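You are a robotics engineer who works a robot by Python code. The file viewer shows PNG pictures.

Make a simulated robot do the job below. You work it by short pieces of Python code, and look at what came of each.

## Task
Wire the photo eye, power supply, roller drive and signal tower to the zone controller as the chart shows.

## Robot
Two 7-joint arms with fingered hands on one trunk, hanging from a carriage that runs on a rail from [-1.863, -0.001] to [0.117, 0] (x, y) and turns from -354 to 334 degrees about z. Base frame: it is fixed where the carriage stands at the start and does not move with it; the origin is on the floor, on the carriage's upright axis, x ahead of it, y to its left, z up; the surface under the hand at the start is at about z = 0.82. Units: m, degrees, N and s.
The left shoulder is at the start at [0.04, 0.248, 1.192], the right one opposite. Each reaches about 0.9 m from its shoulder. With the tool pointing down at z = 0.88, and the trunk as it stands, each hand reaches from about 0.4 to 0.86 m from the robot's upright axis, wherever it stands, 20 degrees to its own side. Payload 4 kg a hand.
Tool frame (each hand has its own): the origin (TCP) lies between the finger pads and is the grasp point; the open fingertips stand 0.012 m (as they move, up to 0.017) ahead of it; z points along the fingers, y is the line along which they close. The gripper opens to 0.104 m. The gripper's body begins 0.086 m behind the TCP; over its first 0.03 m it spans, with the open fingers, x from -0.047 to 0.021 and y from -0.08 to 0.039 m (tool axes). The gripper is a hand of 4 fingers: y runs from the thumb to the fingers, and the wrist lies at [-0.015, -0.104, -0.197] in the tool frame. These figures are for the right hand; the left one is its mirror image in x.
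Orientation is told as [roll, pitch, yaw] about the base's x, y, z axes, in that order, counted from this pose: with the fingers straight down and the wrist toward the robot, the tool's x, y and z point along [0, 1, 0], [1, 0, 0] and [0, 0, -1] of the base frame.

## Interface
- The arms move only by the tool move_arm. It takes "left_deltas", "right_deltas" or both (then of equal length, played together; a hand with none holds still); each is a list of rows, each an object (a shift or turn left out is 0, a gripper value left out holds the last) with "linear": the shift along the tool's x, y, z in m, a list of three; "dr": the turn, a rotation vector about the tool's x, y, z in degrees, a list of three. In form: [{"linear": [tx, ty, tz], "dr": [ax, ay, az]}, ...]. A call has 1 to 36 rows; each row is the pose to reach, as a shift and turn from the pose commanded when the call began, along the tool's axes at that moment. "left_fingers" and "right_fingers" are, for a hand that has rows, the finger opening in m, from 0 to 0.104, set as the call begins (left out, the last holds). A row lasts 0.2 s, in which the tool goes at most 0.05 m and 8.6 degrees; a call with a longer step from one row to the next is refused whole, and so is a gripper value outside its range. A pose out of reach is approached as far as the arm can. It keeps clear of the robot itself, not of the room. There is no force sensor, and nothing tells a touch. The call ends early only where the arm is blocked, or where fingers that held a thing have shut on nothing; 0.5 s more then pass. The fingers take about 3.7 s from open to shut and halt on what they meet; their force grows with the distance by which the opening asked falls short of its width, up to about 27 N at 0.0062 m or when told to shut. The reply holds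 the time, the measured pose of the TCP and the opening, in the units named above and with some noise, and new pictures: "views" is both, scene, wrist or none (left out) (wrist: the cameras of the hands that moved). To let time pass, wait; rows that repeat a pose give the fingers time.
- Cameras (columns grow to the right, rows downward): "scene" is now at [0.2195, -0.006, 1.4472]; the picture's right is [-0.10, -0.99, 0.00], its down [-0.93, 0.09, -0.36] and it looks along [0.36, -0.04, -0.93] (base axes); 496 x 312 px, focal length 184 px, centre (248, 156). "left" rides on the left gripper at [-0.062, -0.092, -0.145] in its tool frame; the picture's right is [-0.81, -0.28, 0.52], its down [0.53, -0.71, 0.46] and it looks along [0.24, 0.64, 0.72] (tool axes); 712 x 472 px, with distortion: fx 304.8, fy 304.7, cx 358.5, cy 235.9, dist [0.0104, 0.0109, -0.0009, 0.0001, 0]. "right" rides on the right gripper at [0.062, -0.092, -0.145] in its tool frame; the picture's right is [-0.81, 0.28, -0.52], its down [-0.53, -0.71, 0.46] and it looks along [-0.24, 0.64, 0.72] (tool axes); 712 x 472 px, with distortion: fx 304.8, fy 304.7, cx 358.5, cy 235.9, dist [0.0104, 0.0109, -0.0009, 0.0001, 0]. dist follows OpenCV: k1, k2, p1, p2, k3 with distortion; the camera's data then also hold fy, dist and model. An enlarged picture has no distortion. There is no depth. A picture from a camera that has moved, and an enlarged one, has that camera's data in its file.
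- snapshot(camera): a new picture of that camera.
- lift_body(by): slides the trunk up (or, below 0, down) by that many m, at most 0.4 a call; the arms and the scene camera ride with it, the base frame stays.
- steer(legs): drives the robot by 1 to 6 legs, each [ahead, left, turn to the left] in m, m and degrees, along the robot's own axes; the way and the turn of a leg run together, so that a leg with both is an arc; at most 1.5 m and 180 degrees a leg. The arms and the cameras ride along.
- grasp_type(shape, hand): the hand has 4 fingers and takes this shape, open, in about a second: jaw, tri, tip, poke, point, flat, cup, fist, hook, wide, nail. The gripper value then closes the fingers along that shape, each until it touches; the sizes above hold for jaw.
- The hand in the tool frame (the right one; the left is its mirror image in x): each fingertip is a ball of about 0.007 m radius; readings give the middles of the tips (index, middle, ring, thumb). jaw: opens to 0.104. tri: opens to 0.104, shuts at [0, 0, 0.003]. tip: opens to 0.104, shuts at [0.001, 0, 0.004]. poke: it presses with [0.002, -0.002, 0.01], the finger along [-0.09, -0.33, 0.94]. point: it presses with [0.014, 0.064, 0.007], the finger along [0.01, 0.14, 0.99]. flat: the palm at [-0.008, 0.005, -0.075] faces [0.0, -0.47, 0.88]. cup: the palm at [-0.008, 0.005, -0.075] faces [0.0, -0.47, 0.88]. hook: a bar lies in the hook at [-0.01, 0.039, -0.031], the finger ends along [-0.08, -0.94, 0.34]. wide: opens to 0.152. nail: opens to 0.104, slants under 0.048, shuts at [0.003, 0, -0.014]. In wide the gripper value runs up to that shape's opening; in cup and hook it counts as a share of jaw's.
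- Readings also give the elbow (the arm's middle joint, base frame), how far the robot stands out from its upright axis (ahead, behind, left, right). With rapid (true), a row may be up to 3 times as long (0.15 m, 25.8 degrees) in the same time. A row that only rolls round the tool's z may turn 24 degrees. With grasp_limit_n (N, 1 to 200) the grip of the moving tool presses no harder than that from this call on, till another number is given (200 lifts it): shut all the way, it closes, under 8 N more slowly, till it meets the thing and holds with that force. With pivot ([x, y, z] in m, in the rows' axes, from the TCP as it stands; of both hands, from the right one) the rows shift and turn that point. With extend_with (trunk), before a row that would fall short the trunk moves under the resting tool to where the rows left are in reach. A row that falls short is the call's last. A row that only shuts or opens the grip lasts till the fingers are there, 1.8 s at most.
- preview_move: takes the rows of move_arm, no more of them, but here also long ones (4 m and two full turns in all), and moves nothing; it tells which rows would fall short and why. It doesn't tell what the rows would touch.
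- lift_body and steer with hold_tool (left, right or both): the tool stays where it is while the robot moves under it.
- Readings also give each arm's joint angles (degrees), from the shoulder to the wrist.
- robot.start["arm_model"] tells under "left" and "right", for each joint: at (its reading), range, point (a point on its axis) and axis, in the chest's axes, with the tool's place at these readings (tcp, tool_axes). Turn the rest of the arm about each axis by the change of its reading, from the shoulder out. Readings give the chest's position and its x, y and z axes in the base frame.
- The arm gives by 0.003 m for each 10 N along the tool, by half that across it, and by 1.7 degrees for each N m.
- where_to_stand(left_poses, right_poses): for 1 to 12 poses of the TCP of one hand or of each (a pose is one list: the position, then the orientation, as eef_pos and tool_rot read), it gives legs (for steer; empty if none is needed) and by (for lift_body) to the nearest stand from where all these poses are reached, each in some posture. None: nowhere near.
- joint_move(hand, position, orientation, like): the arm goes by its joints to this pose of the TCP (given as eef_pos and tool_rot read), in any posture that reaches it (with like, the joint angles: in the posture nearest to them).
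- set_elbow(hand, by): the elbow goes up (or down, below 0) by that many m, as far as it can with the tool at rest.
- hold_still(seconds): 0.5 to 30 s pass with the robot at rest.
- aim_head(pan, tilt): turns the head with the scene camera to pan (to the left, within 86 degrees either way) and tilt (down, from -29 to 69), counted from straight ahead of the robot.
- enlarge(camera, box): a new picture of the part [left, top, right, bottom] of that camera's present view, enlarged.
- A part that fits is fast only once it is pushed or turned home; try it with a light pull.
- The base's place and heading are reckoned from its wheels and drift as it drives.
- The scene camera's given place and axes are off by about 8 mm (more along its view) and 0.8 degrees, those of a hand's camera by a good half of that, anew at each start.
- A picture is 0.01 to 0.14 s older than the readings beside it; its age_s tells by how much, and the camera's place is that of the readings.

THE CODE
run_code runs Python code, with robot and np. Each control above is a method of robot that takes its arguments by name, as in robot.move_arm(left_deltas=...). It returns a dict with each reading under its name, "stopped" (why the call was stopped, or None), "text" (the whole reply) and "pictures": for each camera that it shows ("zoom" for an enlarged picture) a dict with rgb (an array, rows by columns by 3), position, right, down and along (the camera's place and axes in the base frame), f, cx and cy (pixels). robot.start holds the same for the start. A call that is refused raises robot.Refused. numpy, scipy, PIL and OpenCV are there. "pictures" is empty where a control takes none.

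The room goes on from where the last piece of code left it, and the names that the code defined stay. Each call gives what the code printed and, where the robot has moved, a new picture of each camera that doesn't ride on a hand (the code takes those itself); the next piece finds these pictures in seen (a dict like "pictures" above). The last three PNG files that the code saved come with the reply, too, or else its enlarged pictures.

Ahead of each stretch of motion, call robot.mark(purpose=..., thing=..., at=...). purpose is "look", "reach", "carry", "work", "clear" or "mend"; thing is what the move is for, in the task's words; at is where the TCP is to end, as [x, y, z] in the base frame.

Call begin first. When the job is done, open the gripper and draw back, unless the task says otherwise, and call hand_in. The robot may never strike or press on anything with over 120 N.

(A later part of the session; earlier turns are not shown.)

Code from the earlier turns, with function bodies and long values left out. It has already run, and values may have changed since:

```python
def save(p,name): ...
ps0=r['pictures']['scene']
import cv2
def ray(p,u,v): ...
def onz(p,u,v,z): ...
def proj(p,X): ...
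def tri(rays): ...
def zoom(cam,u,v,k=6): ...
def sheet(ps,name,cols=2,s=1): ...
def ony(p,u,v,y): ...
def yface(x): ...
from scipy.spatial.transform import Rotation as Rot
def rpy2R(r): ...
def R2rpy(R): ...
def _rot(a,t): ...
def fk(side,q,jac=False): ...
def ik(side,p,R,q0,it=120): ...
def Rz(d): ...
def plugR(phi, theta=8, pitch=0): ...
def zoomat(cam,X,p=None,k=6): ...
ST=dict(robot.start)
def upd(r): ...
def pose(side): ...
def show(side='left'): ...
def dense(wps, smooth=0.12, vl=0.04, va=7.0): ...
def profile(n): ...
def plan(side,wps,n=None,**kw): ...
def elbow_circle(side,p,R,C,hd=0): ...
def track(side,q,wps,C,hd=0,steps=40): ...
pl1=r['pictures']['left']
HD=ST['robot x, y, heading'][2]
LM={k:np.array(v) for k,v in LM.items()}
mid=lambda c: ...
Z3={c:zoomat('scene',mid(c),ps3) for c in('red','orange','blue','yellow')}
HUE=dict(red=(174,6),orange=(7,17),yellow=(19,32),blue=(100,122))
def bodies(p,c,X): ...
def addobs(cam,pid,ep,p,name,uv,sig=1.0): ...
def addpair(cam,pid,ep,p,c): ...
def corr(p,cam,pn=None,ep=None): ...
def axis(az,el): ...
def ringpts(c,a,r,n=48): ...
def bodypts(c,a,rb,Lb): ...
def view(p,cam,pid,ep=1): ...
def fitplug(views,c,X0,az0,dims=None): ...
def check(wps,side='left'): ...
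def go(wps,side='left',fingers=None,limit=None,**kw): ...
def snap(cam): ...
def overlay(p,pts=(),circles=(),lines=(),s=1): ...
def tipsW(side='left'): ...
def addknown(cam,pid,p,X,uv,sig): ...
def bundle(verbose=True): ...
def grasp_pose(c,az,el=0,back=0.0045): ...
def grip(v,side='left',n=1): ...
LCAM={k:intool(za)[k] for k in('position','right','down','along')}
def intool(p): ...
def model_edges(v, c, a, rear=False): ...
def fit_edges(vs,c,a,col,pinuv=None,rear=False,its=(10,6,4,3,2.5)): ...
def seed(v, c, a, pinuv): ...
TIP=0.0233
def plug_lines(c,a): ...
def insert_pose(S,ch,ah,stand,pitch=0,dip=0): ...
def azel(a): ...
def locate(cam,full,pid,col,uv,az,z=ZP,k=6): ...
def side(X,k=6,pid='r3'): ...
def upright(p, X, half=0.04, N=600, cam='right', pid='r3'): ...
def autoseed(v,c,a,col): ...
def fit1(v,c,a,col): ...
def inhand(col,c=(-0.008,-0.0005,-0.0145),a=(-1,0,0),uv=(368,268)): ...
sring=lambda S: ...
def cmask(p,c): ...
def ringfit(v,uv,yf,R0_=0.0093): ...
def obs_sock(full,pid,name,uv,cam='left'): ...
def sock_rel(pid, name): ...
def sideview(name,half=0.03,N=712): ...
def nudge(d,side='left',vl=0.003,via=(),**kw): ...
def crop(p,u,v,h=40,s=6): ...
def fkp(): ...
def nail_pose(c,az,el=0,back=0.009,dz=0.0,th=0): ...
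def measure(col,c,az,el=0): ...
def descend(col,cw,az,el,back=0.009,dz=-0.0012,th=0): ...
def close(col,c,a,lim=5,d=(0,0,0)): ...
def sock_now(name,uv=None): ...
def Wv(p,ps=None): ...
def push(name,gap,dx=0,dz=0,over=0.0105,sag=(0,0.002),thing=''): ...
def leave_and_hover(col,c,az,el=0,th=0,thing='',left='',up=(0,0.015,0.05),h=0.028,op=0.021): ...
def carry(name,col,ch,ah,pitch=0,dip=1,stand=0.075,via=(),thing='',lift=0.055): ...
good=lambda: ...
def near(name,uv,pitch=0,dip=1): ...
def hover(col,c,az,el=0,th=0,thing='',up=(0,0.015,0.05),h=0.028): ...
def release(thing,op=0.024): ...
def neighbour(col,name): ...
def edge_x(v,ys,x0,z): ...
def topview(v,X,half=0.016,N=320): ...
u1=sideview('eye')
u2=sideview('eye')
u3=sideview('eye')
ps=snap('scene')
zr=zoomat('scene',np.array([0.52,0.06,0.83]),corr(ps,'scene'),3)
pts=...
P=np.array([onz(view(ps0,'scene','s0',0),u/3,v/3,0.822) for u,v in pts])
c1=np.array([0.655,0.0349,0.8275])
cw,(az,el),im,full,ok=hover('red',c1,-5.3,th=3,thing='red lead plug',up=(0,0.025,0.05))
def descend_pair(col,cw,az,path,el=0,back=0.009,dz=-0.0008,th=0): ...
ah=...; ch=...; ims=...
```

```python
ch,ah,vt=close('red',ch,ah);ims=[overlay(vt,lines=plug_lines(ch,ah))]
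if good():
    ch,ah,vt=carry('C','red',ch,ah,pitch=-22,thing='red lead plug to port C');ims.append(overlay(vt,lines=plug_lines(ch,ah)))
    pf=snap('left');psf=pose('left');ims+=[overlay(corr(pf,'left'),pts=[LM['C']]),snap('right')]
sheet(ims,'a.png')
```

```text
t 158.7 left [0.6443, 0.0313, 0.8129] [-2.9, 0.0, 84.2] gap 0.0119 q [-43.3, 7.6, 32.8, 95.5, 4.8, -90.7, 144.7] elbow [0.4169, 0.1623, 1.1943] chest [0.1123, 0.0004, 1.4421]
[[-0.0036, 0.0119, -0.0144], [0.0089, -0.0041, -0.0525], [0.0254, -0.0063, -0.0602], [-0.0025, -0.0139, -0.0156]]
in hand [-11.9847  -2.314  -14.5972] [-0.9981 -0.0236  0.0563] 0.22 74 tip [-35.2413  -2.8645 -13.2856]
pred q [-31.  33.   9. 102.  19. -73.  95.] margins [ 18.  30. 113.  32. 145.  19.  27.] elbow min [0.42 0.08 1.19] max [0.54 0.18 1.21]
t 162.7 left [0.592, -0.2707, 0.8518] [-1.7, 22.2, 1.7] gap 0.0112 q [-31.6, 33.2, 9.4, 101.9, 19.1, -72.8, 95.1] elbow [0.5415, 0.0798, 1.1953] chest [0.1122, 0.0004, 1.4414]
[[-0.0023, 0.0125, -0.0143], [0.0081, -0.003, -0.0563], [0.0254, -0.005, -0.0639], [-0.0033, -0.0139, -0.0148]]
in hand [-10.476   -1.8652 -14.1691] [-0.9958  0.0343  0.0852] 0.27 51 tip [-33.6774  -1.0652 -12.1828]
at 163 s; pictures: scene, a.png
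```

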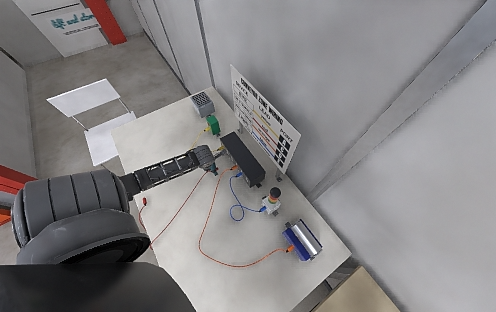

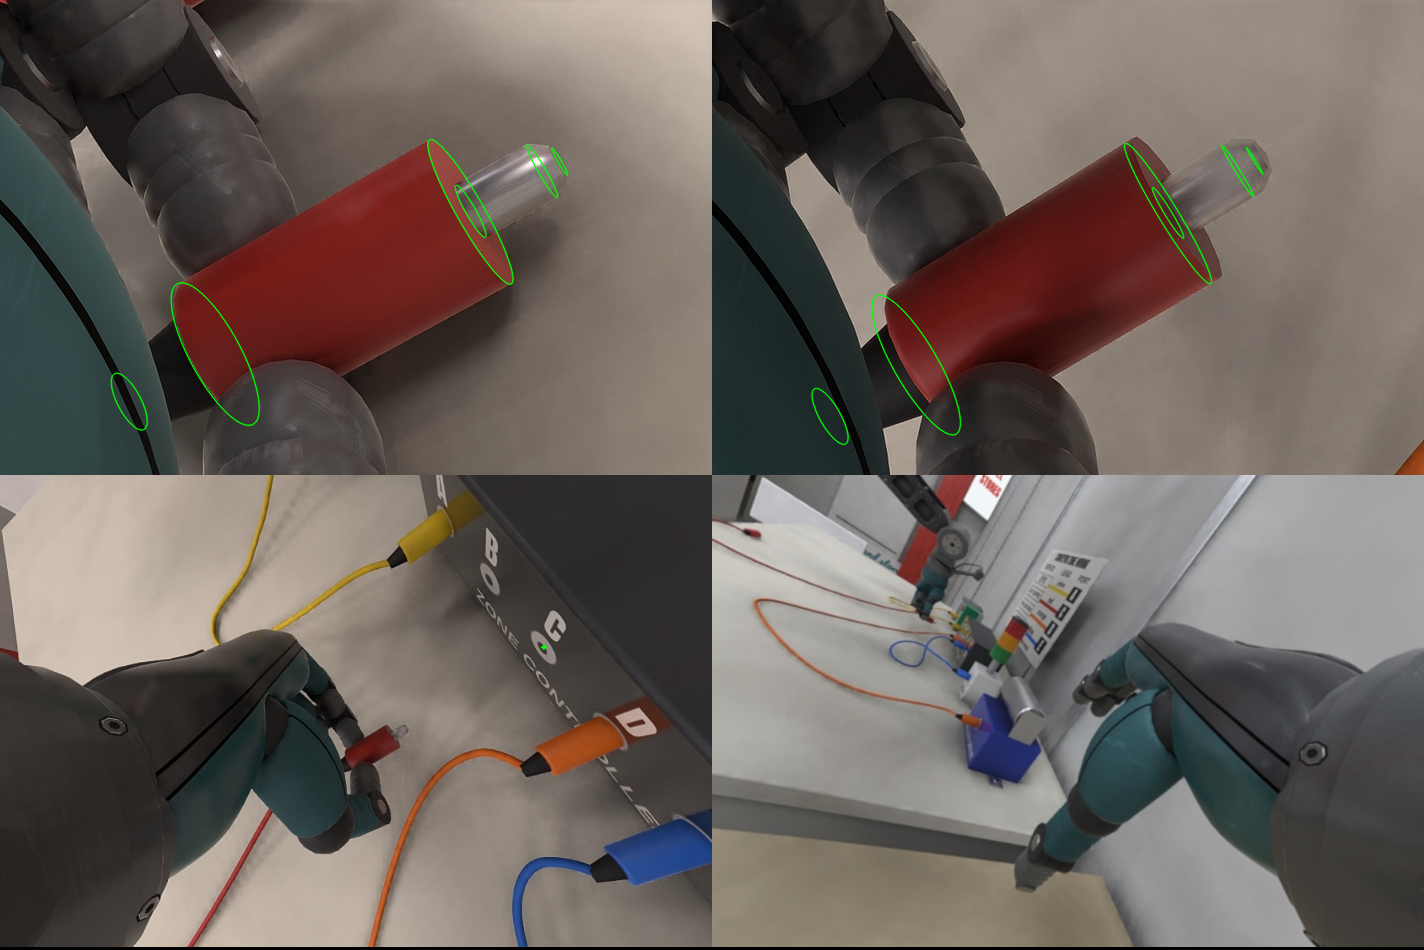

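```python
def cmask(p,c):
    hsv=cv2.cvtColor(cv2.GaussianBlur(np.ascontiguousarray(p['rgb']).astype(np.uint8),(3,3),0),cv2.COLOR_RGB2HSV);h,s,v=cv2.split(hsv);a,b=HUE[c]
    m=((h>=a)&(h<=b)) if a<b else ((h>=a)|(h<=b))
    return (m&(s>dict(blue=55,red=75).get(c,110))&(v>30)).astype(np.uint8)
ch,ah,vt=inhand('red',[-0.0118,-0.002,-0.0143],[-0.999,0,0.04],uv=(375,266))
im0=overlay(vt,lines=plug_lines(ch,ah))
if abs(ch[0]+0.0118)<0.0008:
    vn0=neighbour('orange','D')
    S,im=near('C',(544,172),-22)
    vn=neighbour('orange','D');vt=intool(zoom('left',375,266));p0,Rr=pose('left');print('tip',p0+Rr@(ch+ah*TIP))
u1=sideview('C');pn=snap('left');sheet([u1,sideview('C',0.08),overlay(vt,lines=plug_lines(ch,ah)),pn],'a.png')
```

```text
in hand [-11.5719  -1.7401 -13.9595] [-0.9991  0.0042  0.0416] 0.21 72 tip [-34.8514  -1.6414 -12.9892]
neighbour x [0.5515 0.5515 0.5516 0.5516 0.5516 0.5516 0.5516] width [0.0151 0.0151 0.015  0.0151 0.015  0.015  0.015 ]
socket by size [ 0.5978 -0.381   0.8669] by height [ 0.5981 -0.3815  0.8656] map [ 0.5985 -0.3802  0.8656] fit 0.34
pred q [-17.  34.   3.  93.  19. -76.  93.] margins [ 34.  56. 138.  42. 145.  39.  77.] elbow min [0.54 0.01 1.18] max [0.54 0.08 1.2 ]
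aim [ 0.5943 -0.3429  0.8524] [-1.4063 21.9899  0.1422]
t 164.6 left [0.5934, -0.3427, 0.8504] [-1.1, 22.0, 0.3] gap 0.0112 q [-16.7, 34.2, 2.9, 92.4, 19.0, -76.1, 92.8] elbow [0.5431, 0.0112, 1.1773] chest [0.1106, -0.001, 1.4418]
tip-socket by reading [-0.889   4.1107 -2.1371] by joints [-0.1868  2.3898 -0.6394]
neighbour x [0.5511 0.5511 0.5512 0.5512 0.5512 0.5512 0.5511] width [0.0147 0.0148 0.0148 0.0148 0.0148 0.0148 0.0147]
tip [ 0.5972 -0.3773  0.8637]
at 165 s; pictures: scene, a.png
```

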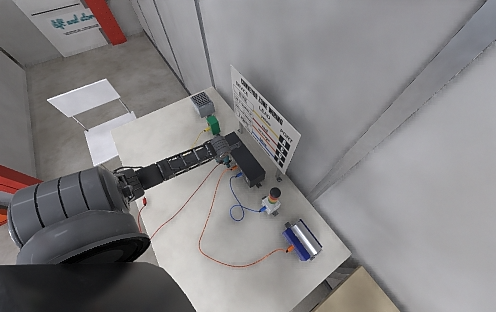

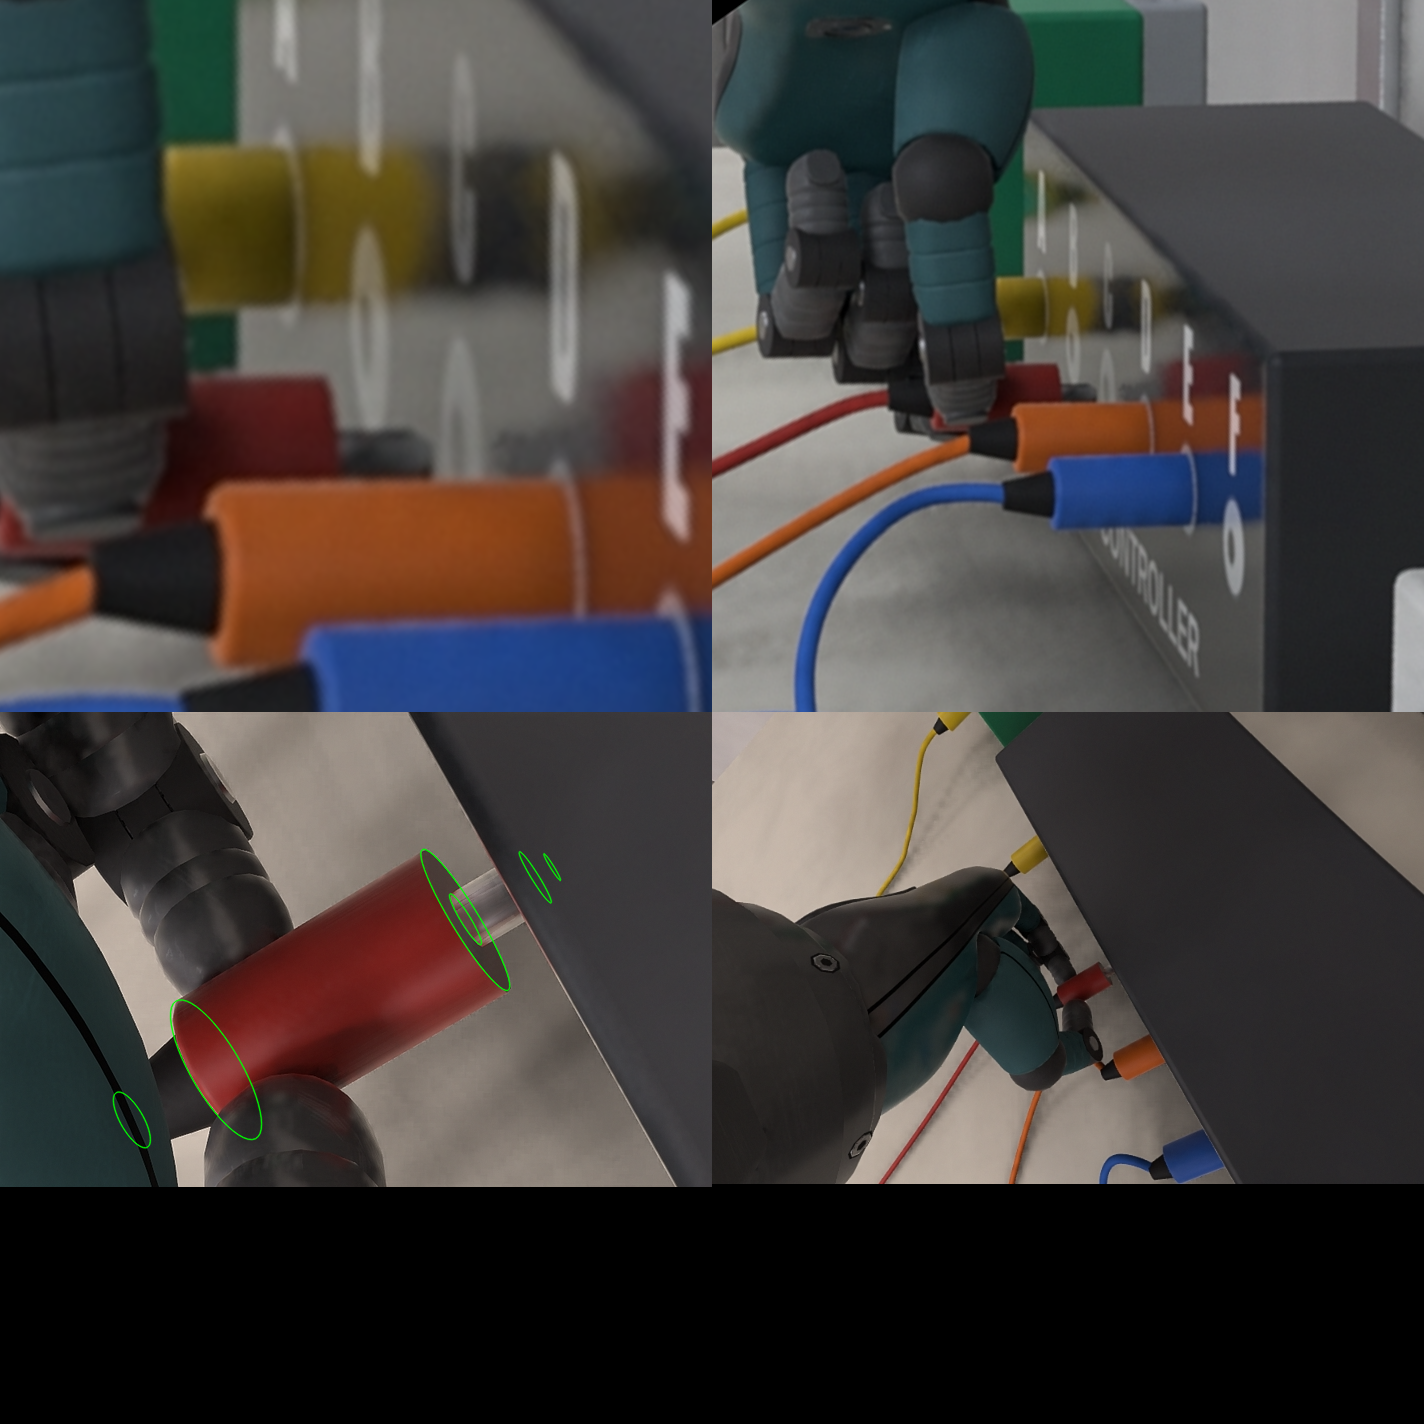

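```python
push('C',0.0026,0.0002,0.0014,sag=(-0.0005,0.0018),thing='red lead plug into port C')
u2=sideview('C');sheet([u1,u2,overlay(intool(zoom('left',385,295,3)),lines=plug_lines(ch,ah))],'a.png')
```

```text
before [ 0.5939 -0.342   0.8508] [0.1106, -0.001, 1.4418]
t 166.6 left [0.5957, -0.356, 0.8526] [-0.5, 21.9, 1.0] gap 0.0085 q [-13.1, 33.8, 1.8, 90.0, 18.7, -77.5, 92.4] elbow [0.543, -0.0048, 1.1723] chest [0.1105, 0.0004, 1.4411]
[[-0.004, 0.0125, -0.0129], [0.0073, -0.0018, -0.0575], [0.025, -0.0052, -0.0655], [-0.001, -0.0106, -0.0159]] [ 0.5944 -0.3579  0.8516]
at 167 s; pictures: scene, a.png
```

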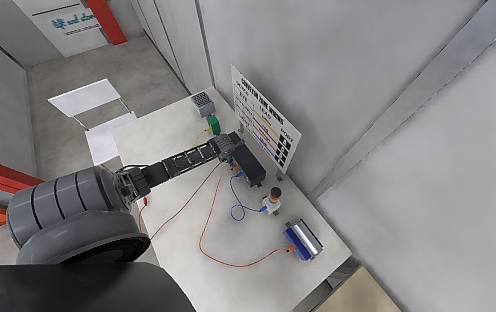

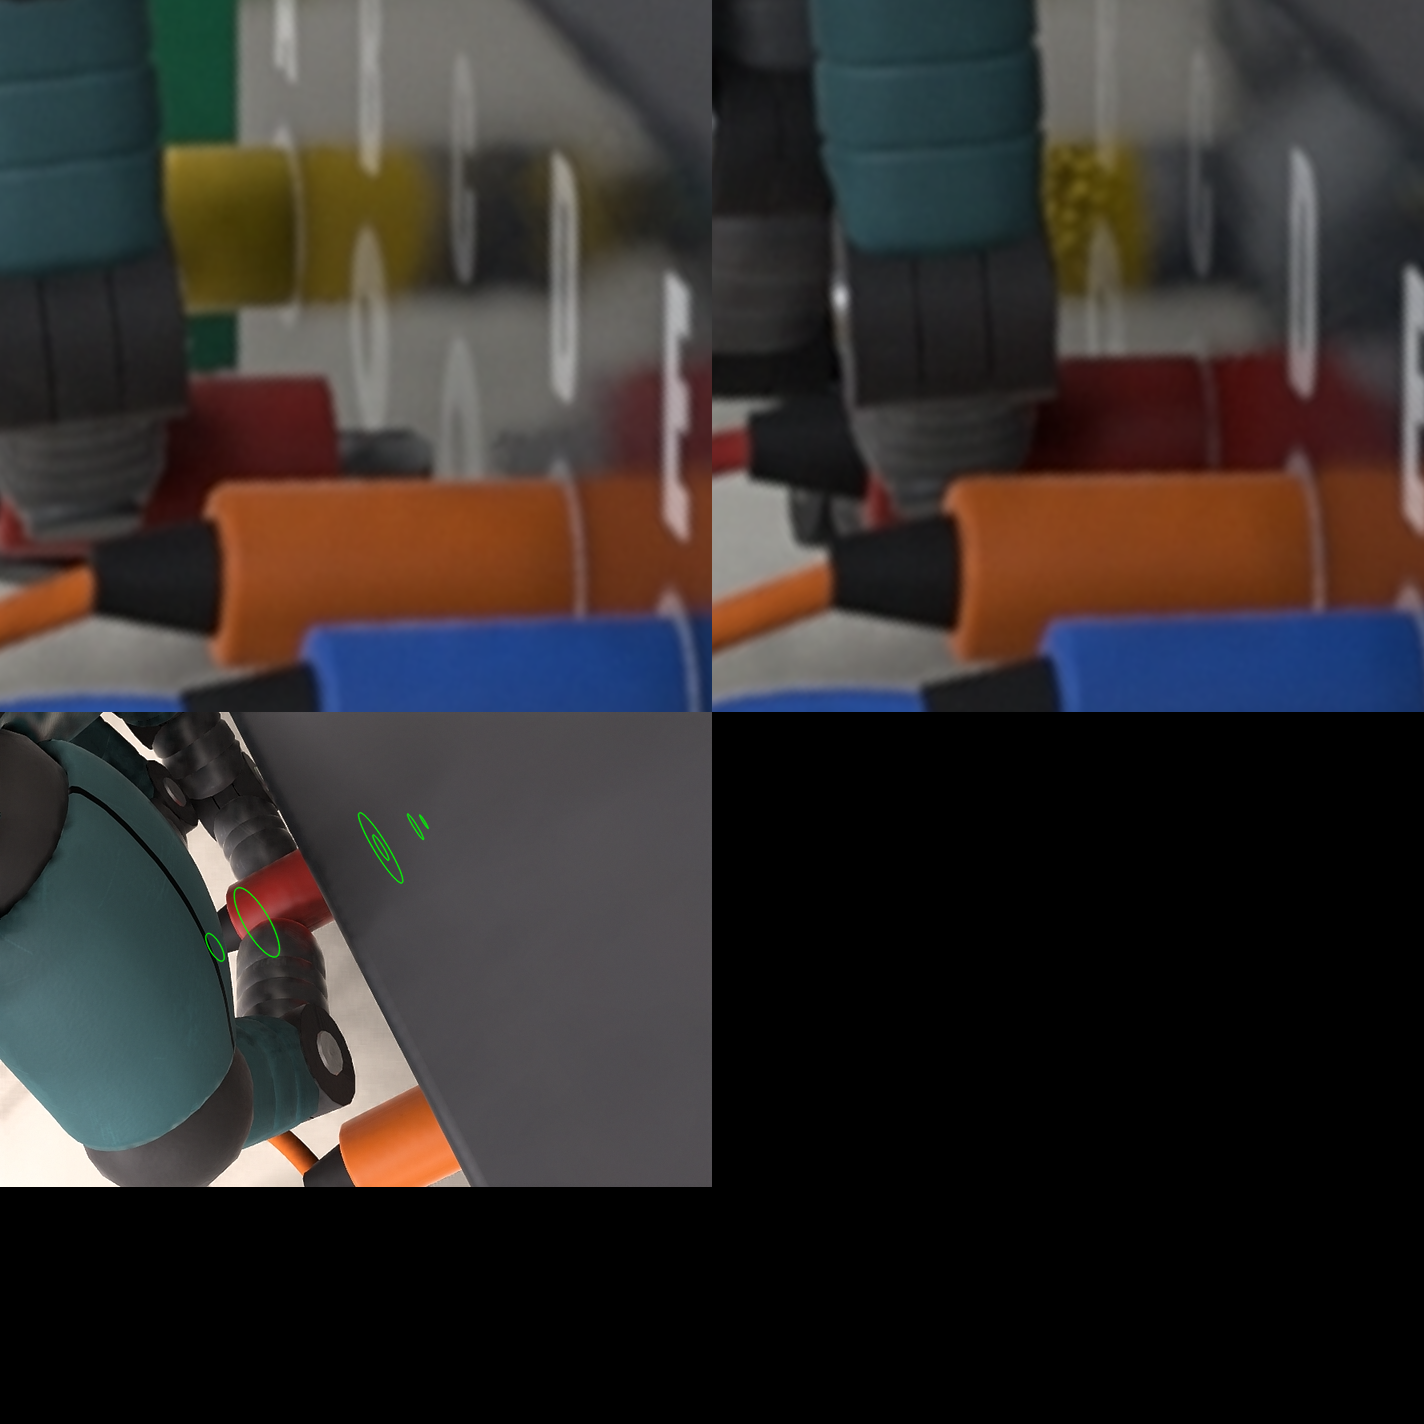

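```python
r=nudge([0.0005,0.0125,-0.002],vl=0.005);print(ST['left_fingertips'],fkp())
u3=sideview('C');ps=snap('scene')
v,c1,az=locate('scene',ps,'s3','red',proj(corr(ps,'scene'),[0.66,0.075,0.828])[0],-5,0.8285);print(c1,az)
C=np.array(ST['chest position']);pr_,Rr_=pose('right')
for d in(0.1,0.16,0.2,0.22):
    o=track('right',ST['right_joint angles'],[(pr_+[0,0,d],Rr_)],C,HD);print('right',d,np.round(o[-1,:7]),o[-1,7:]-[0,0,d])
for pit in(10,15,20):
  for d in(0.14,0.17,0.2):
    pi,Ri=insert_pose(LM['sup'],np.array([-0.0118,-0.002,-0.0143]),np.array([-1,0,0.001]),-0.021,pit,1)
    q,e,mg,P=ik('left',Rz(HD).T@(pi-C+[0,0,d]),Rz(HD).T@Ri,[-3,44,2,58,9,-52,86]);print(pit,d,np.round(q),round(e,4),'wrist',Rz(HD)@P[5]+C-[0,0,d],'cam',pi+Ri@LCAM['position'])
import glob;print(sorted(glob.glob('*scene*'))[:14])
sheet([u2,u3,v],'a.png')
```

```text
t 167.9 left [0.5933, -0.3525, 0.8528] [-1.3, 21.8, 0.1] gap 0.0084 q [-14.9, 33.9, 2.4, 91.3, 18.6, -76.4, 92.4] elbow [0.5411, 0.003, 1.1725] chest [0.1112, 0.0001, 1.4429]
[[-0.0041, 0.0113, -0.0132], [0.0073, -0.0018, -0.0575], [0.025, -0.0052, -0.0655], [-0.0045, -0.0121, -0.0164]] [ 0.5941 -0.3519  0.853 ]
[0.6575 0.0777 0.8285] -10.475641376518466
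right 0.1 [-36.  37.  28. 117. 116. -74. -83.] [-0.346   0.0808  1.126 ]
right 0.16 [-37.  39.  35. 123. 119. -75. -75.] [-0.3578  0.0802  1.0775]
right 0.2 [-37.  41.  40. 126. 121. -76. -69.] [-0.3663  0.0756  1.0444]
right 0.22 [-37.  42.  42. 128. 123. -76. -66.] [-0.371   0.072   1.0277]
10 0.14 [ 37.  52.   4.  15.  -5. -39.  60.] 0.0074 wrist [ 0.8952 -0.351   1.0312] cam [ 0.9172 -0.4292  0.9837]
10 0.17 [ 31.  56.  -7.  25.  10. -46.  62.] 0.0 wrist [ 0.9011 -0.3548  1.0289] cam [ 0.9172 -0.4292  0.9837]
10 0.2 [ 24.  60.  -4.  35.  14. -52.  63.] 0.0 wrist [ 0.9011 -0.3548  1.0289] cam [ 0.9172 -0.4292  0.9837]
15 0.14 [ 40.  50.   6.  10. -19. -35.  69.] 0.0002 wrist [ 0.8872 -0.3544  1.0167] cam [ 0.9073 -0.429   0.9731]
15 0.17 [ 24.  57.  -5.  32.   4. -46.  71.] 0.0 wrist [ 0.8874 -0.3545  1.0167] cam [ 0.9073 -0.429   0.9731]
15 0.2 [ 19.  60.  -3.  40.   8. -52.  70.] 0.0 wrist [ 0.8874 -0.3545  1.0167] cam [ 0.9073 -0.429   0.9731]
20 0.14 [ 29.  52.  -8.  22.  -9. -39.  81.] 0.0 wrist [ 0.8749 -0.3543  1.0034] cam [ 0.8984 -0.4288  0.9617]
20 0.17 [ 20.  56.  -5.  36.  -2. -47.  78.] 0.0 wrist [ 0.8749 -0.3543  1.0034] cam [ 0.8984 -0.4288  0.9617]
20 0.2 [ 15.  59.  -2.  44.   2. -52.  77.] 0.0 wrist [ 0.8749 -0.3543  1.0034] cam [ 0.8984 -0.4288  0.9617]
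[]
at 168 s; pictures: scene, a.png
```

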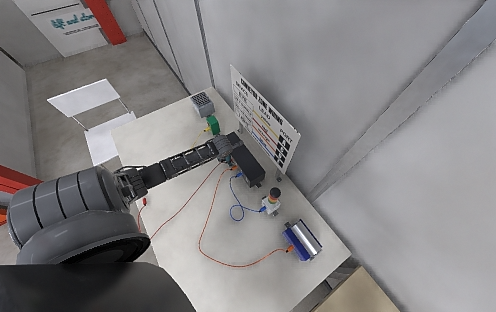

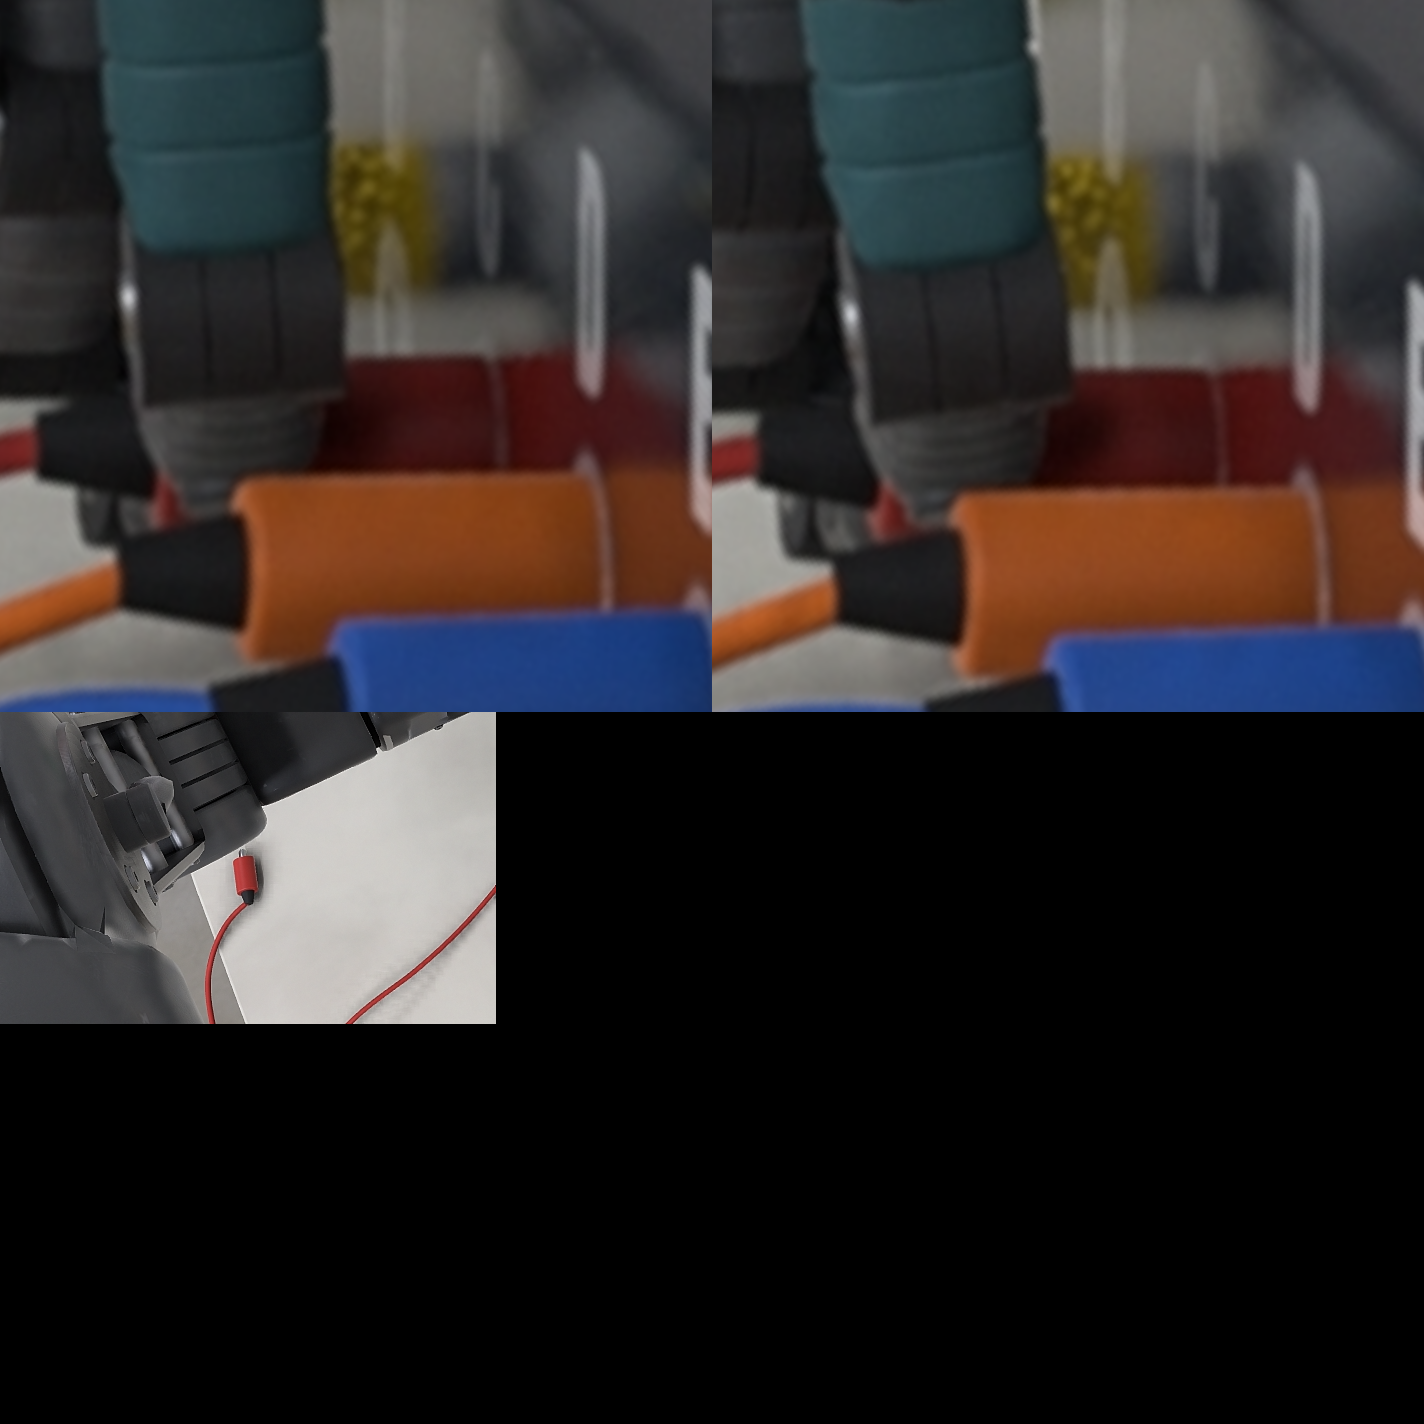

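```python
release('red lead plug in port C',0.023)
c1=np.array([0.6585,0.0765,0.8275])
cw,(az,el),im,full,ok=hover('red',c1,-8,th=3,thing='red lead, other plug',up=(0.019,0.015,0.047))
ims=[im,full]
if ok and abs(cw[2]-0.8275)<0.003 and abs(el)<3:
    ch,ah,vt=descend('red',cw,az,0,dz=-0.001,th=3);ims.append(overlay(vt,lines=plug_lines(ch,ah)))
sheet(ims+[sideview('C',0.05,475)],'a.png')
```

```text
t 169.0 left [0.5951, -0.352, 0.8524] [-1.3, 21.7, 0.2] gap 0.024 q [-15.0, 33.9, 2.5, 91.3, 18.6, -76.4, 92.4] elbow [0.5416, 0.0047, 1.1737] chest [0.1113, 0.0002, 1.4429]
[[-0.0015, 0.0191, -0.0136], [0.0076, -0.0031, -0.0495], [0.0249, -0.0067, -0.0558], [-0.0032, -0.0206, -0.016]]
pred q [-52.   6.  35. 101.   7. -88. 142.] margins [ 13.  29. 112.  32. 143.  25.  30.] elbow min [0.41 0.01 1.18] max [0.55 0.2  1.23]
t 172.7 left [0.6473, 0.0788, 0.8402] [-3.0, 0.4, 81.9] gap 0.024 q [-52.5, 6.0, 35.3, 101.9, 7.9, -87.5, 142.1] elbow [0.4066, 0.1996, 1.2225] chest [0.1102, 0.0007, 1.4396]
plug [0.6569 0.0784 0.828 ] [-11.7272  -0.042 ] 0.22 75
pred q [-51.   7.  32.  97.   5. -83. 142.] margins [ 13.  29. 112.  42. 156.  27.  30.] elbow min [0.41 0.2  1.22] max [0.41 0.2  1.23]
t 174.2 left [0.6471, 0.0823, 0.8126] [-2.6, -0.3, 78.8] gap 0.024 q [-50.5, 6.8, 32.8, 96.5, 5.2, -83.2, 141.2] elbow [0.4119, 0.194, 1.2156] chest [0.1103, 0.0007, 1.4396]
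in hand [-10.5074  -1.4101 -14.8561] [-0.9986 -0.0086  0.0516] 0.24 76 tip [-33.7756  -1.6112 -13.6546]
at 174 s; pictures: scene, a.png
```

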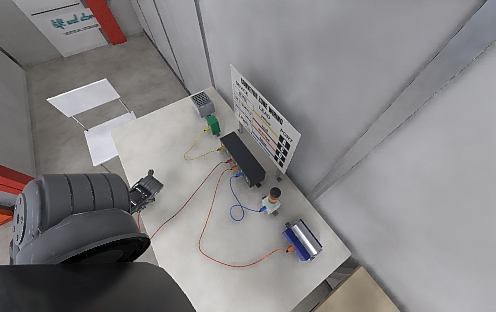

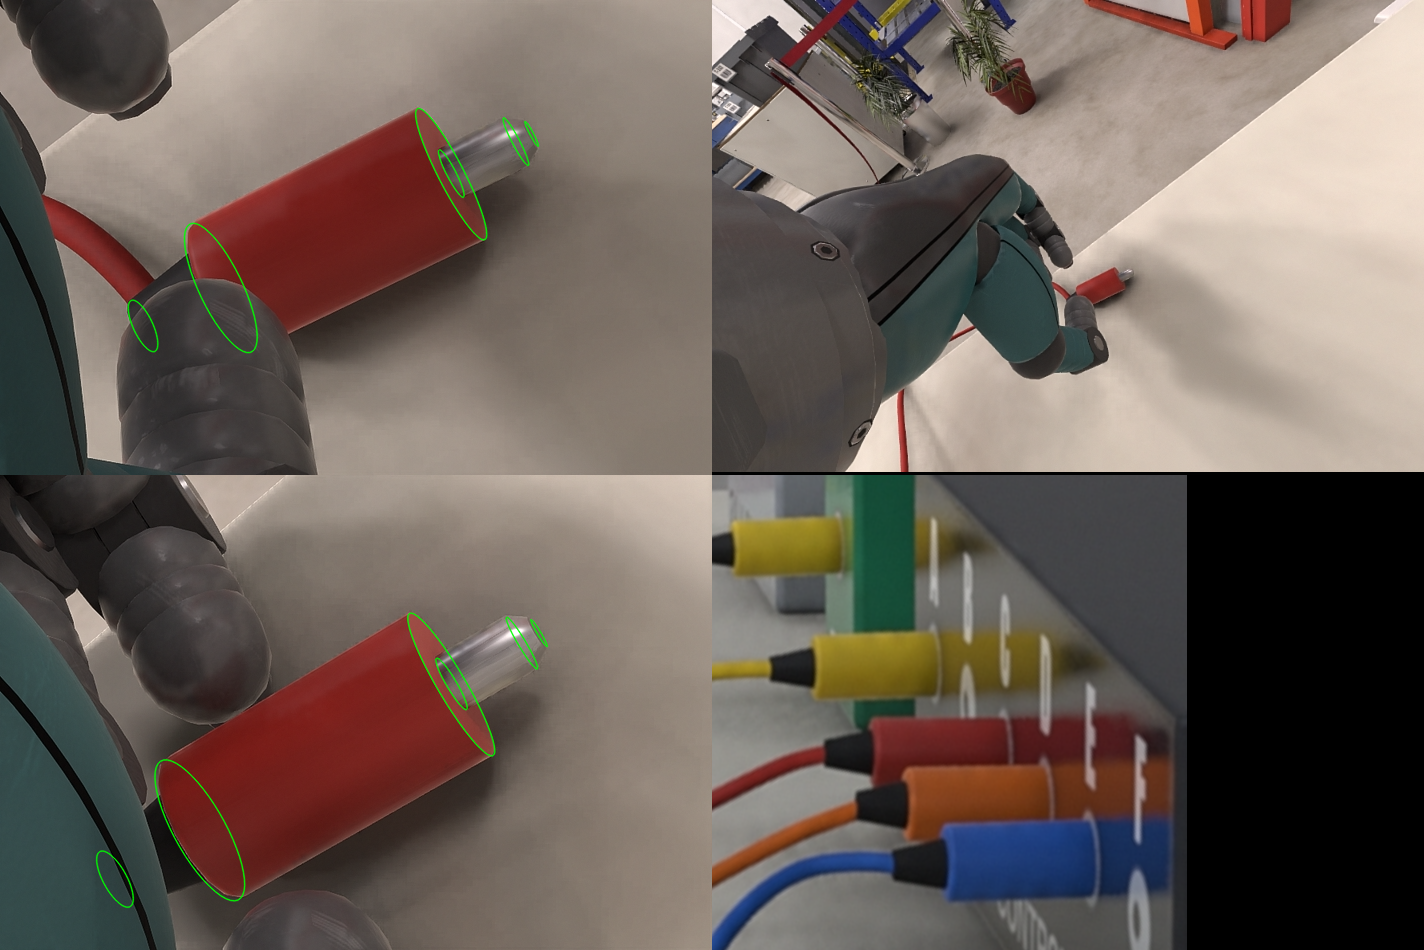

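```python
ch,ah,vt=close('red',ch,ah);ims=[overlay(vt,lines=plug_lines(ch,ah))]
if good():
    p0,Rr=pose('left');pi,Ri=insert_pose(LM['sup']+[-0.001,0,0],ch,ah,0.075,14,1)
    w=[(p0+[0,0,0.05],Rr),(pi+[0,0,0.19],Ri)];mg=check(w)
    t=robot.preview_move(left_deltas=plan('left',w+[(pi+[0,-0.1,0.19],Ri)],smooth=0.05,vl=0.03))['text'];print(t[:60])
    if t.startswith('every row'):
        robot.mark(purpose='carry',thing='red lead plug to the power supply',at=(pi-[0,0.084,0]).round(4).tolist())
        r=go(w,smooth=0.05,vl=0.03)
        if not r['stopped']:
            r=upd(robot.lift_body(by=-0.19,hold_tool='right'));show();show('right')
        ch,ah,vt=inhand('red',ch,ah,uv=(375,266));ims.append(overlay(vt,lines=plug_lines(ch,ah)))
        pf=snap('left');psf=pose('left');ims+=[overlay(corr(pf,'left'),pts=[LM['sup']]),snap('right')]
sheet(ims,'a.png')
```

```text
t 175.6 left [0.6472, 0.0822, 0.8128] [-2.6, -0.3, 78.8] gap 0.0109 q [-50.5, 6.8, 32.8, 96.5, 5.2, -83.3, 141.2] elbow [0.4119, 0.194, 1.2156] chest [0.1103, 0.0008, 1.4396]
[[-0.0042, 0.0104, -0.0139], [0.0082, -0.003, -0.0525], [0.0251, -0.0071, -0.0599], [-0.0028, -0.0137, -0.0162]]
in hand [-10.6115  -3.2603 -15.255 ] [-0.9984 -0.0546  0.0167] 0.23 70 tip [-33.8735  -4.5322 -14.8668]
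pred q [-21.  67.  16.  58.  22. -52.  82.] margins [ 12.  29. 111.  37. 142.  23.  31.] elbow min [ 0.41 -0.02  1.22] max [0.66 0.21 1.32]
every row is in reach
left fingertips at the last pose, as n
t 180.7 left [1.0362, -0.2746, 1.0431] [-1.0, -14.6, 2.5] gap 0.0103 q [-23.3, 67.1, 16.6, 59.5, 21.1, -51.9, 83.3] elbow [0.6638, -0.0105, 1.3201] chest [0.1111, -0.0003, 1.4417]
t 184.4 left [1.0358, -0.2746, 0.8556] [-0.6, -14.2, 2.4] gap 0.0102 q [-22.7, 67.2, 16.1, 59.2, 21.6, -52.0, 82.8] elbow [0.6629, -0.0165, 1.133] chest [0.1114, 0.0004, 1.2534]
t 184.4 right [-0.1941, -0.323, 1.0132] [0.0, -35.1, -20.0] gap 0.1038 q [-37.2, 40.7, 38.3, 125.7, 120.5, -75.3, -70.4] elbow [-0.3638, 0.0743, 1.0527] chest [0.1114, 0.0004, 1.2534]
in hand [-10.4104  -3.502  -15.1257] [-0.9978 -0.052   0.0401] 0.21 73 tip [-33.6602  -4.7128 -14.1918]
at 184 s; pictures: scene, a.png
```

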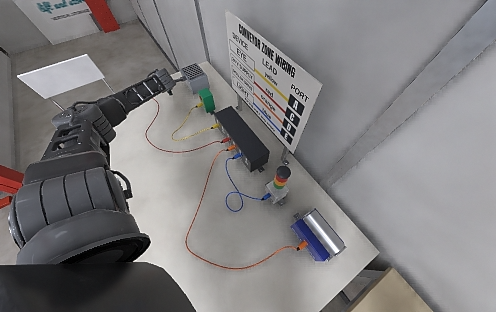

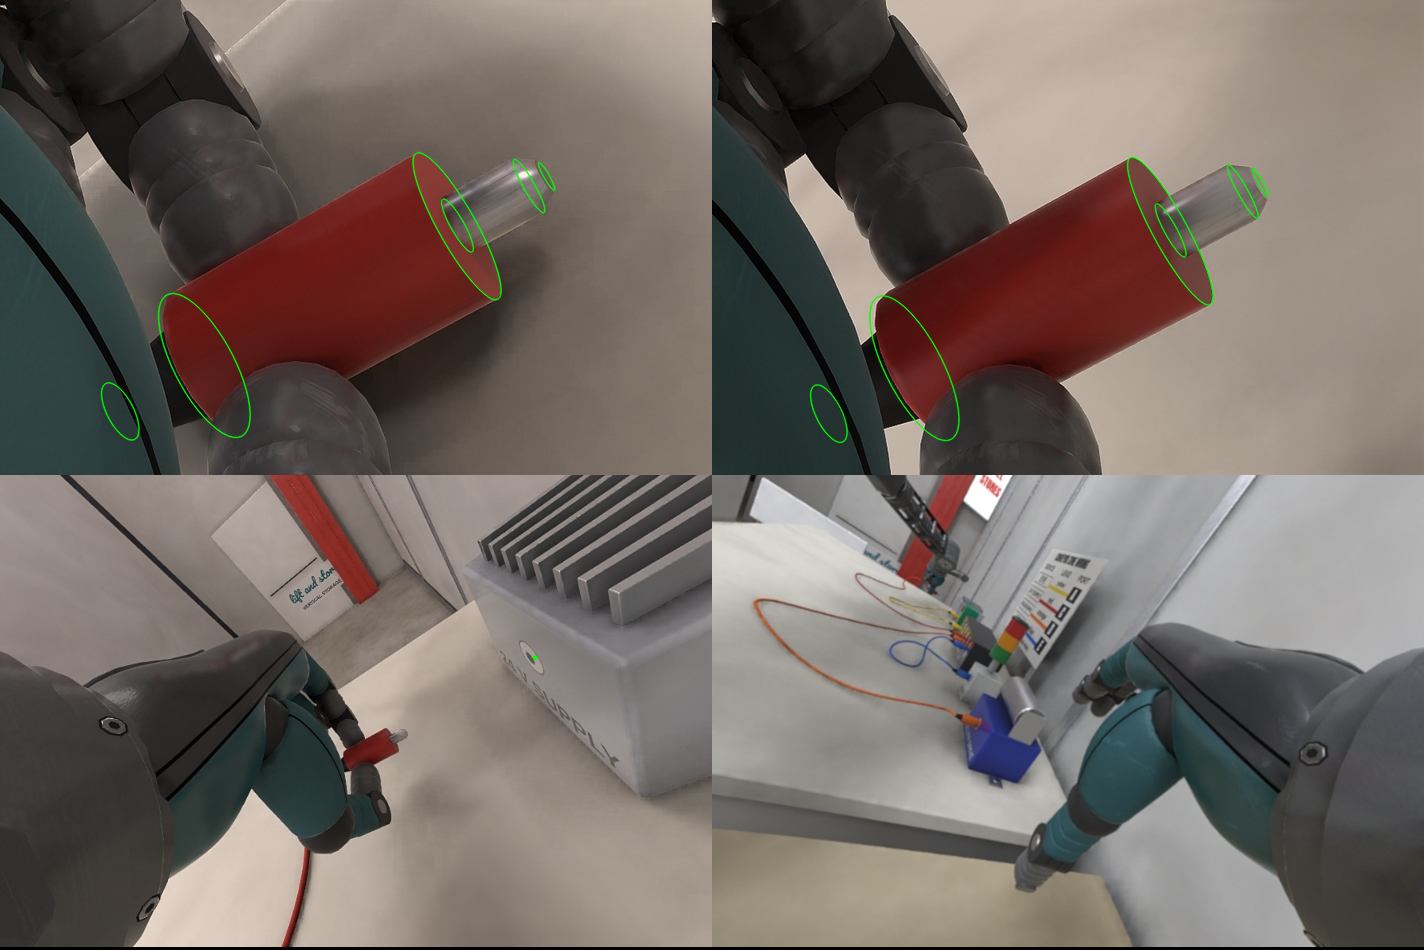

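```python
ch_true,ah_true=ch.copy(),ah.copy();tipT=ch+ah*TIP
ah=np.array([-1,-0.032,0.04]);ah/=np.linalg.norm(ah);ch=tipT-ah*TIP
zf0=Wv(zoom('left',590,120,5))
S,im=near('sup',(532,181),14,2)
ch,ah=ch_true,ah_true
vt=intool(zoom('left',375,266));pn=snap('left')
F0=onz(Wv(pf,psf),616,117,0.925);print('fin',F0,onz(Wv(pf,psf),620,150,0.905));zf1=Wv(zoom('left',*proj(Wv(pn),F0+[0.008,0,0])[0],5))
u1=sideview('sup');sheet([u1,sideview('sup',0.08),im,pn,np.hstack([topview(zf0,F0+[0.008,0,0]),topview(zf1,F0+[0.008,0,0])]),overlay(vt,lines=plug_lines(ch,ah))],'a.png',3,0.75)
```

```text
socket by size [ 1.0323 -0.3787  0.8669] by height [ 1.0338 -0.3792  0.8656] map [ 1.0337 -0.3812  0.8656] fit 0.49
pred q [ 10.  63.  -2.  44.  15. -51.  75.] margins [ 43.  80. 131.  42. 142.  63.  89.] elbow min [ 0.65 -0.09  1.11] max [ 0.66 -0.01  1.13]
aim [ 1.0408 -0.3414  0.8528] [ -0.6862 -14.0346   1.3885]
t 186.0 left [1.0417, -0.3414, 0.8509] [-0.5, -14.1, 1.8] gap 0.0102 q [10.4, 62.6, -2.5, 43.4, 14.6, -50.9, 74.8] elbow [0.6478, -0.0928, 1.112] chest [0.1113, 0.0002, 1.2534]
tip-socket by reading [ 1.1147  3.8857 -2.0634] by joints [ 0.4016  4.9345 -1.8077]
fin [ 0.9729 -0.3799  0.925 ] [ 0.9836 -0.3865  0.905 ]
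at 186 s; pictures: scene, a.png
```

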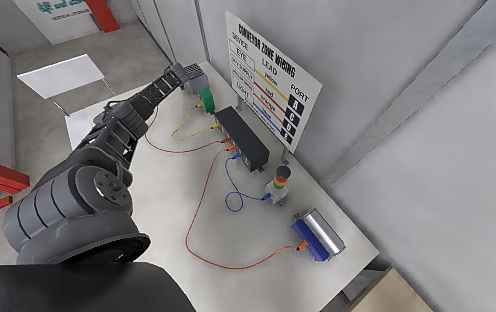

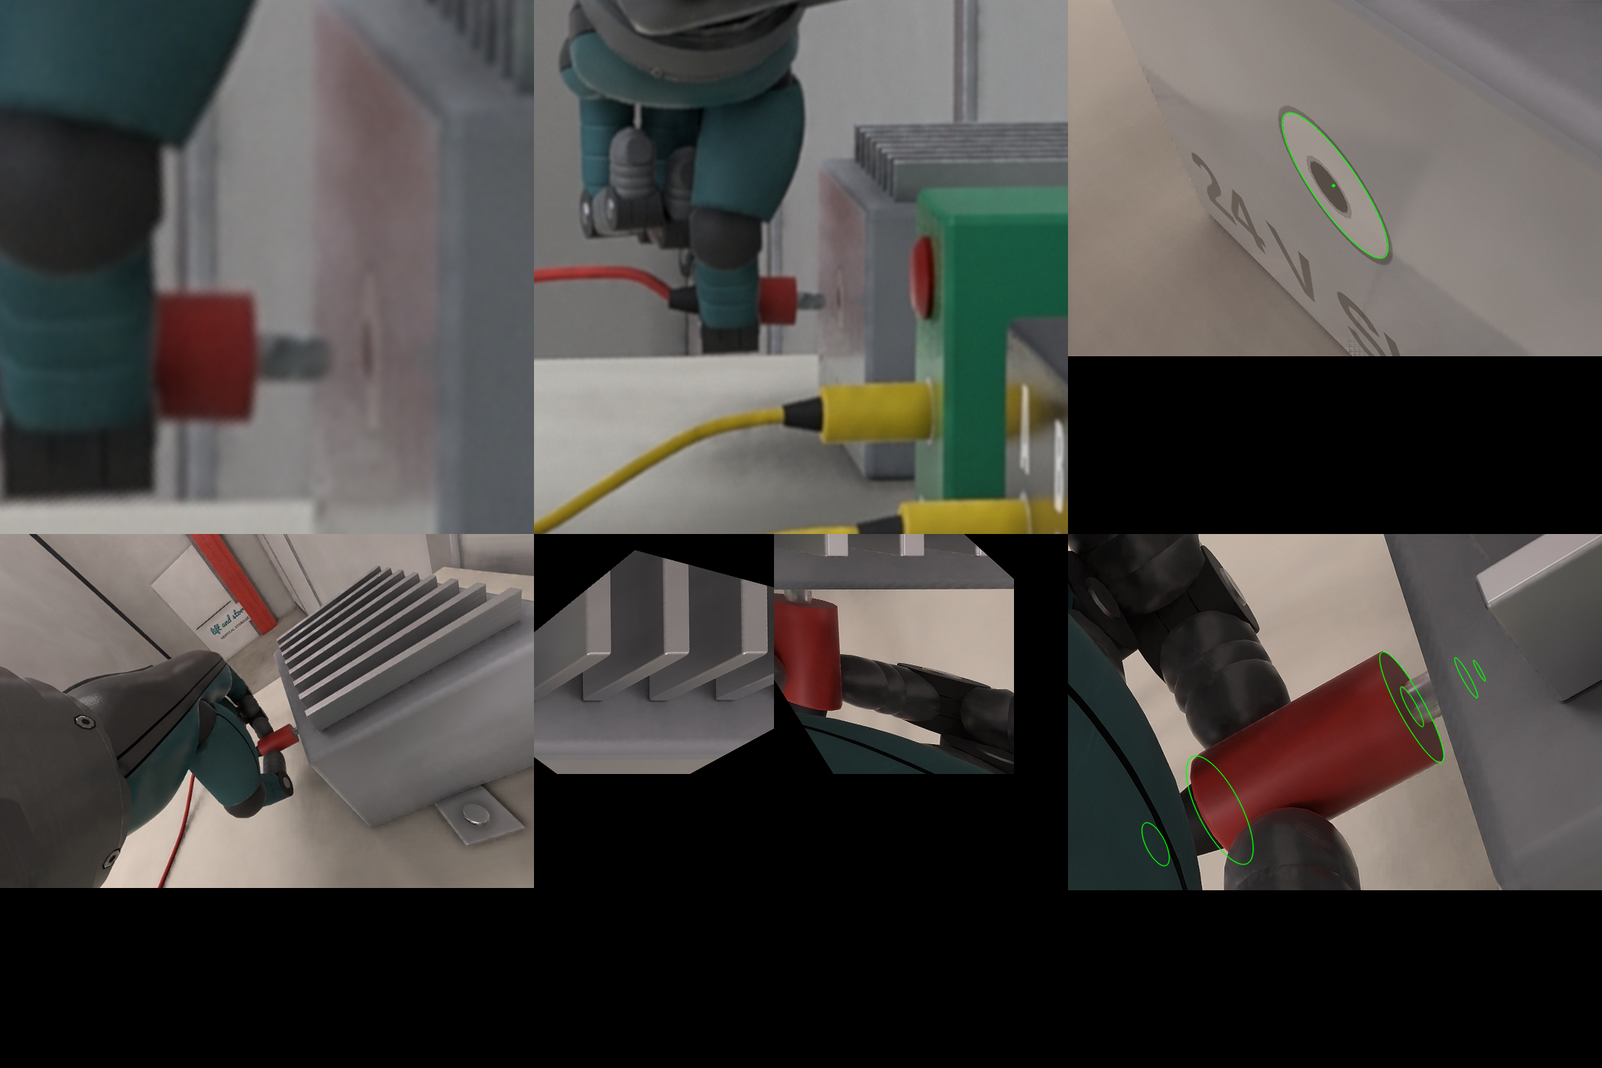

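```python
p0,Rr=pose('left');tip=p0+Rr@(ch+ah*TIP)
b1=onz(Wv(pn),634.5,374.5,0.826);bL=onz(view(pl1,'left','l1'),589,130,0.826);bS=onz(view(Z3['eye'],'scene','s3'),736-496,406-312,0.826)
print('bolt now',b1,'bolt map',bL,bS,LM['sup'],'tip',tip,'tip-bolt',tip[0]-b1[0])
o0=zf0['position'];X=F0+[0.008-0.016+0.0072,-0.016+0.01627,0];d0=(X-o0)/np.linalg.norm(X-o0);o1,d1=ray(Wv(zoom('left',375,266)),560,94.7)
n=np.cross(d0,d1);n/=np.linalg.norm(n);n*=np.sign(n[0]);sk=(o1-o0)@n;print('normal',n,'shift along it',sk,tri([(o0,d0),(o1,d1)]))
err_n=(tip-S-[0,0.0045,0])@n-sk;print('error along normal',err_n,'x error',(err_n-n[2]*(-0.0007))/n[0])
```

```text
bolt now [ 0.9615 -0.4286  0.826 ] bolt map [ 0.96   -0.4288  0.826 ] [ 0.9584 -0.4283  0.826 ] [ 1.0337 -0.3812  0.8656] tip [ 1.0347 -0.3752  0.8638] tip-bolt 0.07317289322061182
normal [0.6466 0.0025 0.7628] shift along it -0.00010297570238776134 (array([ 0.9882, -0.3899,  0.9114]), [5.148785119391121e-05, 5.148785119384516e-05])
error along normal -0.0007516896525011198 x error -0.00033671775594174973
at 186 s; pictures: 522_zoom.png
```

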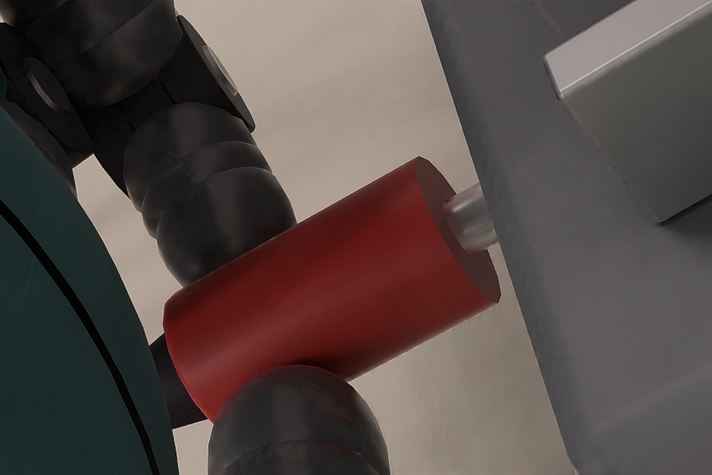

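```python
push('sup',0.0045,0.0001,0.0007,over=0.012,sag=(-0.0018,0.0008),thing='red lead plug into the power supply')
u2=sideview('sup');sheet([u1,u2,sideview('sup',0.08),zoom('left',385,266,4)],'a.png')
```

```text
before [ 1.0412 -0.34    0.8509] [0.1113, 0.0002, 1.2534]
t 188.2 left [1.0428, -0.3551, 0.852] [-0.4, -14.2, 2.3] gap 0.0071 q [20.0, 60.2, -5.9, 37.2, 10.7, -50.2, 72.7] elbow [0.6393, -0.1195, 1.1104] chest [0.111, 0.0024, 1.2533]
[[-0.0041, 0.011, -0.0134], [0.0084, -0.0022, -0.059], [0.0258, -0.004, -0.0663], [0.0009, -0.0119, -0.0171]] [ 1.0429 -0.3584  0.8528]
at 188 s; pictures: scene, a.png
```

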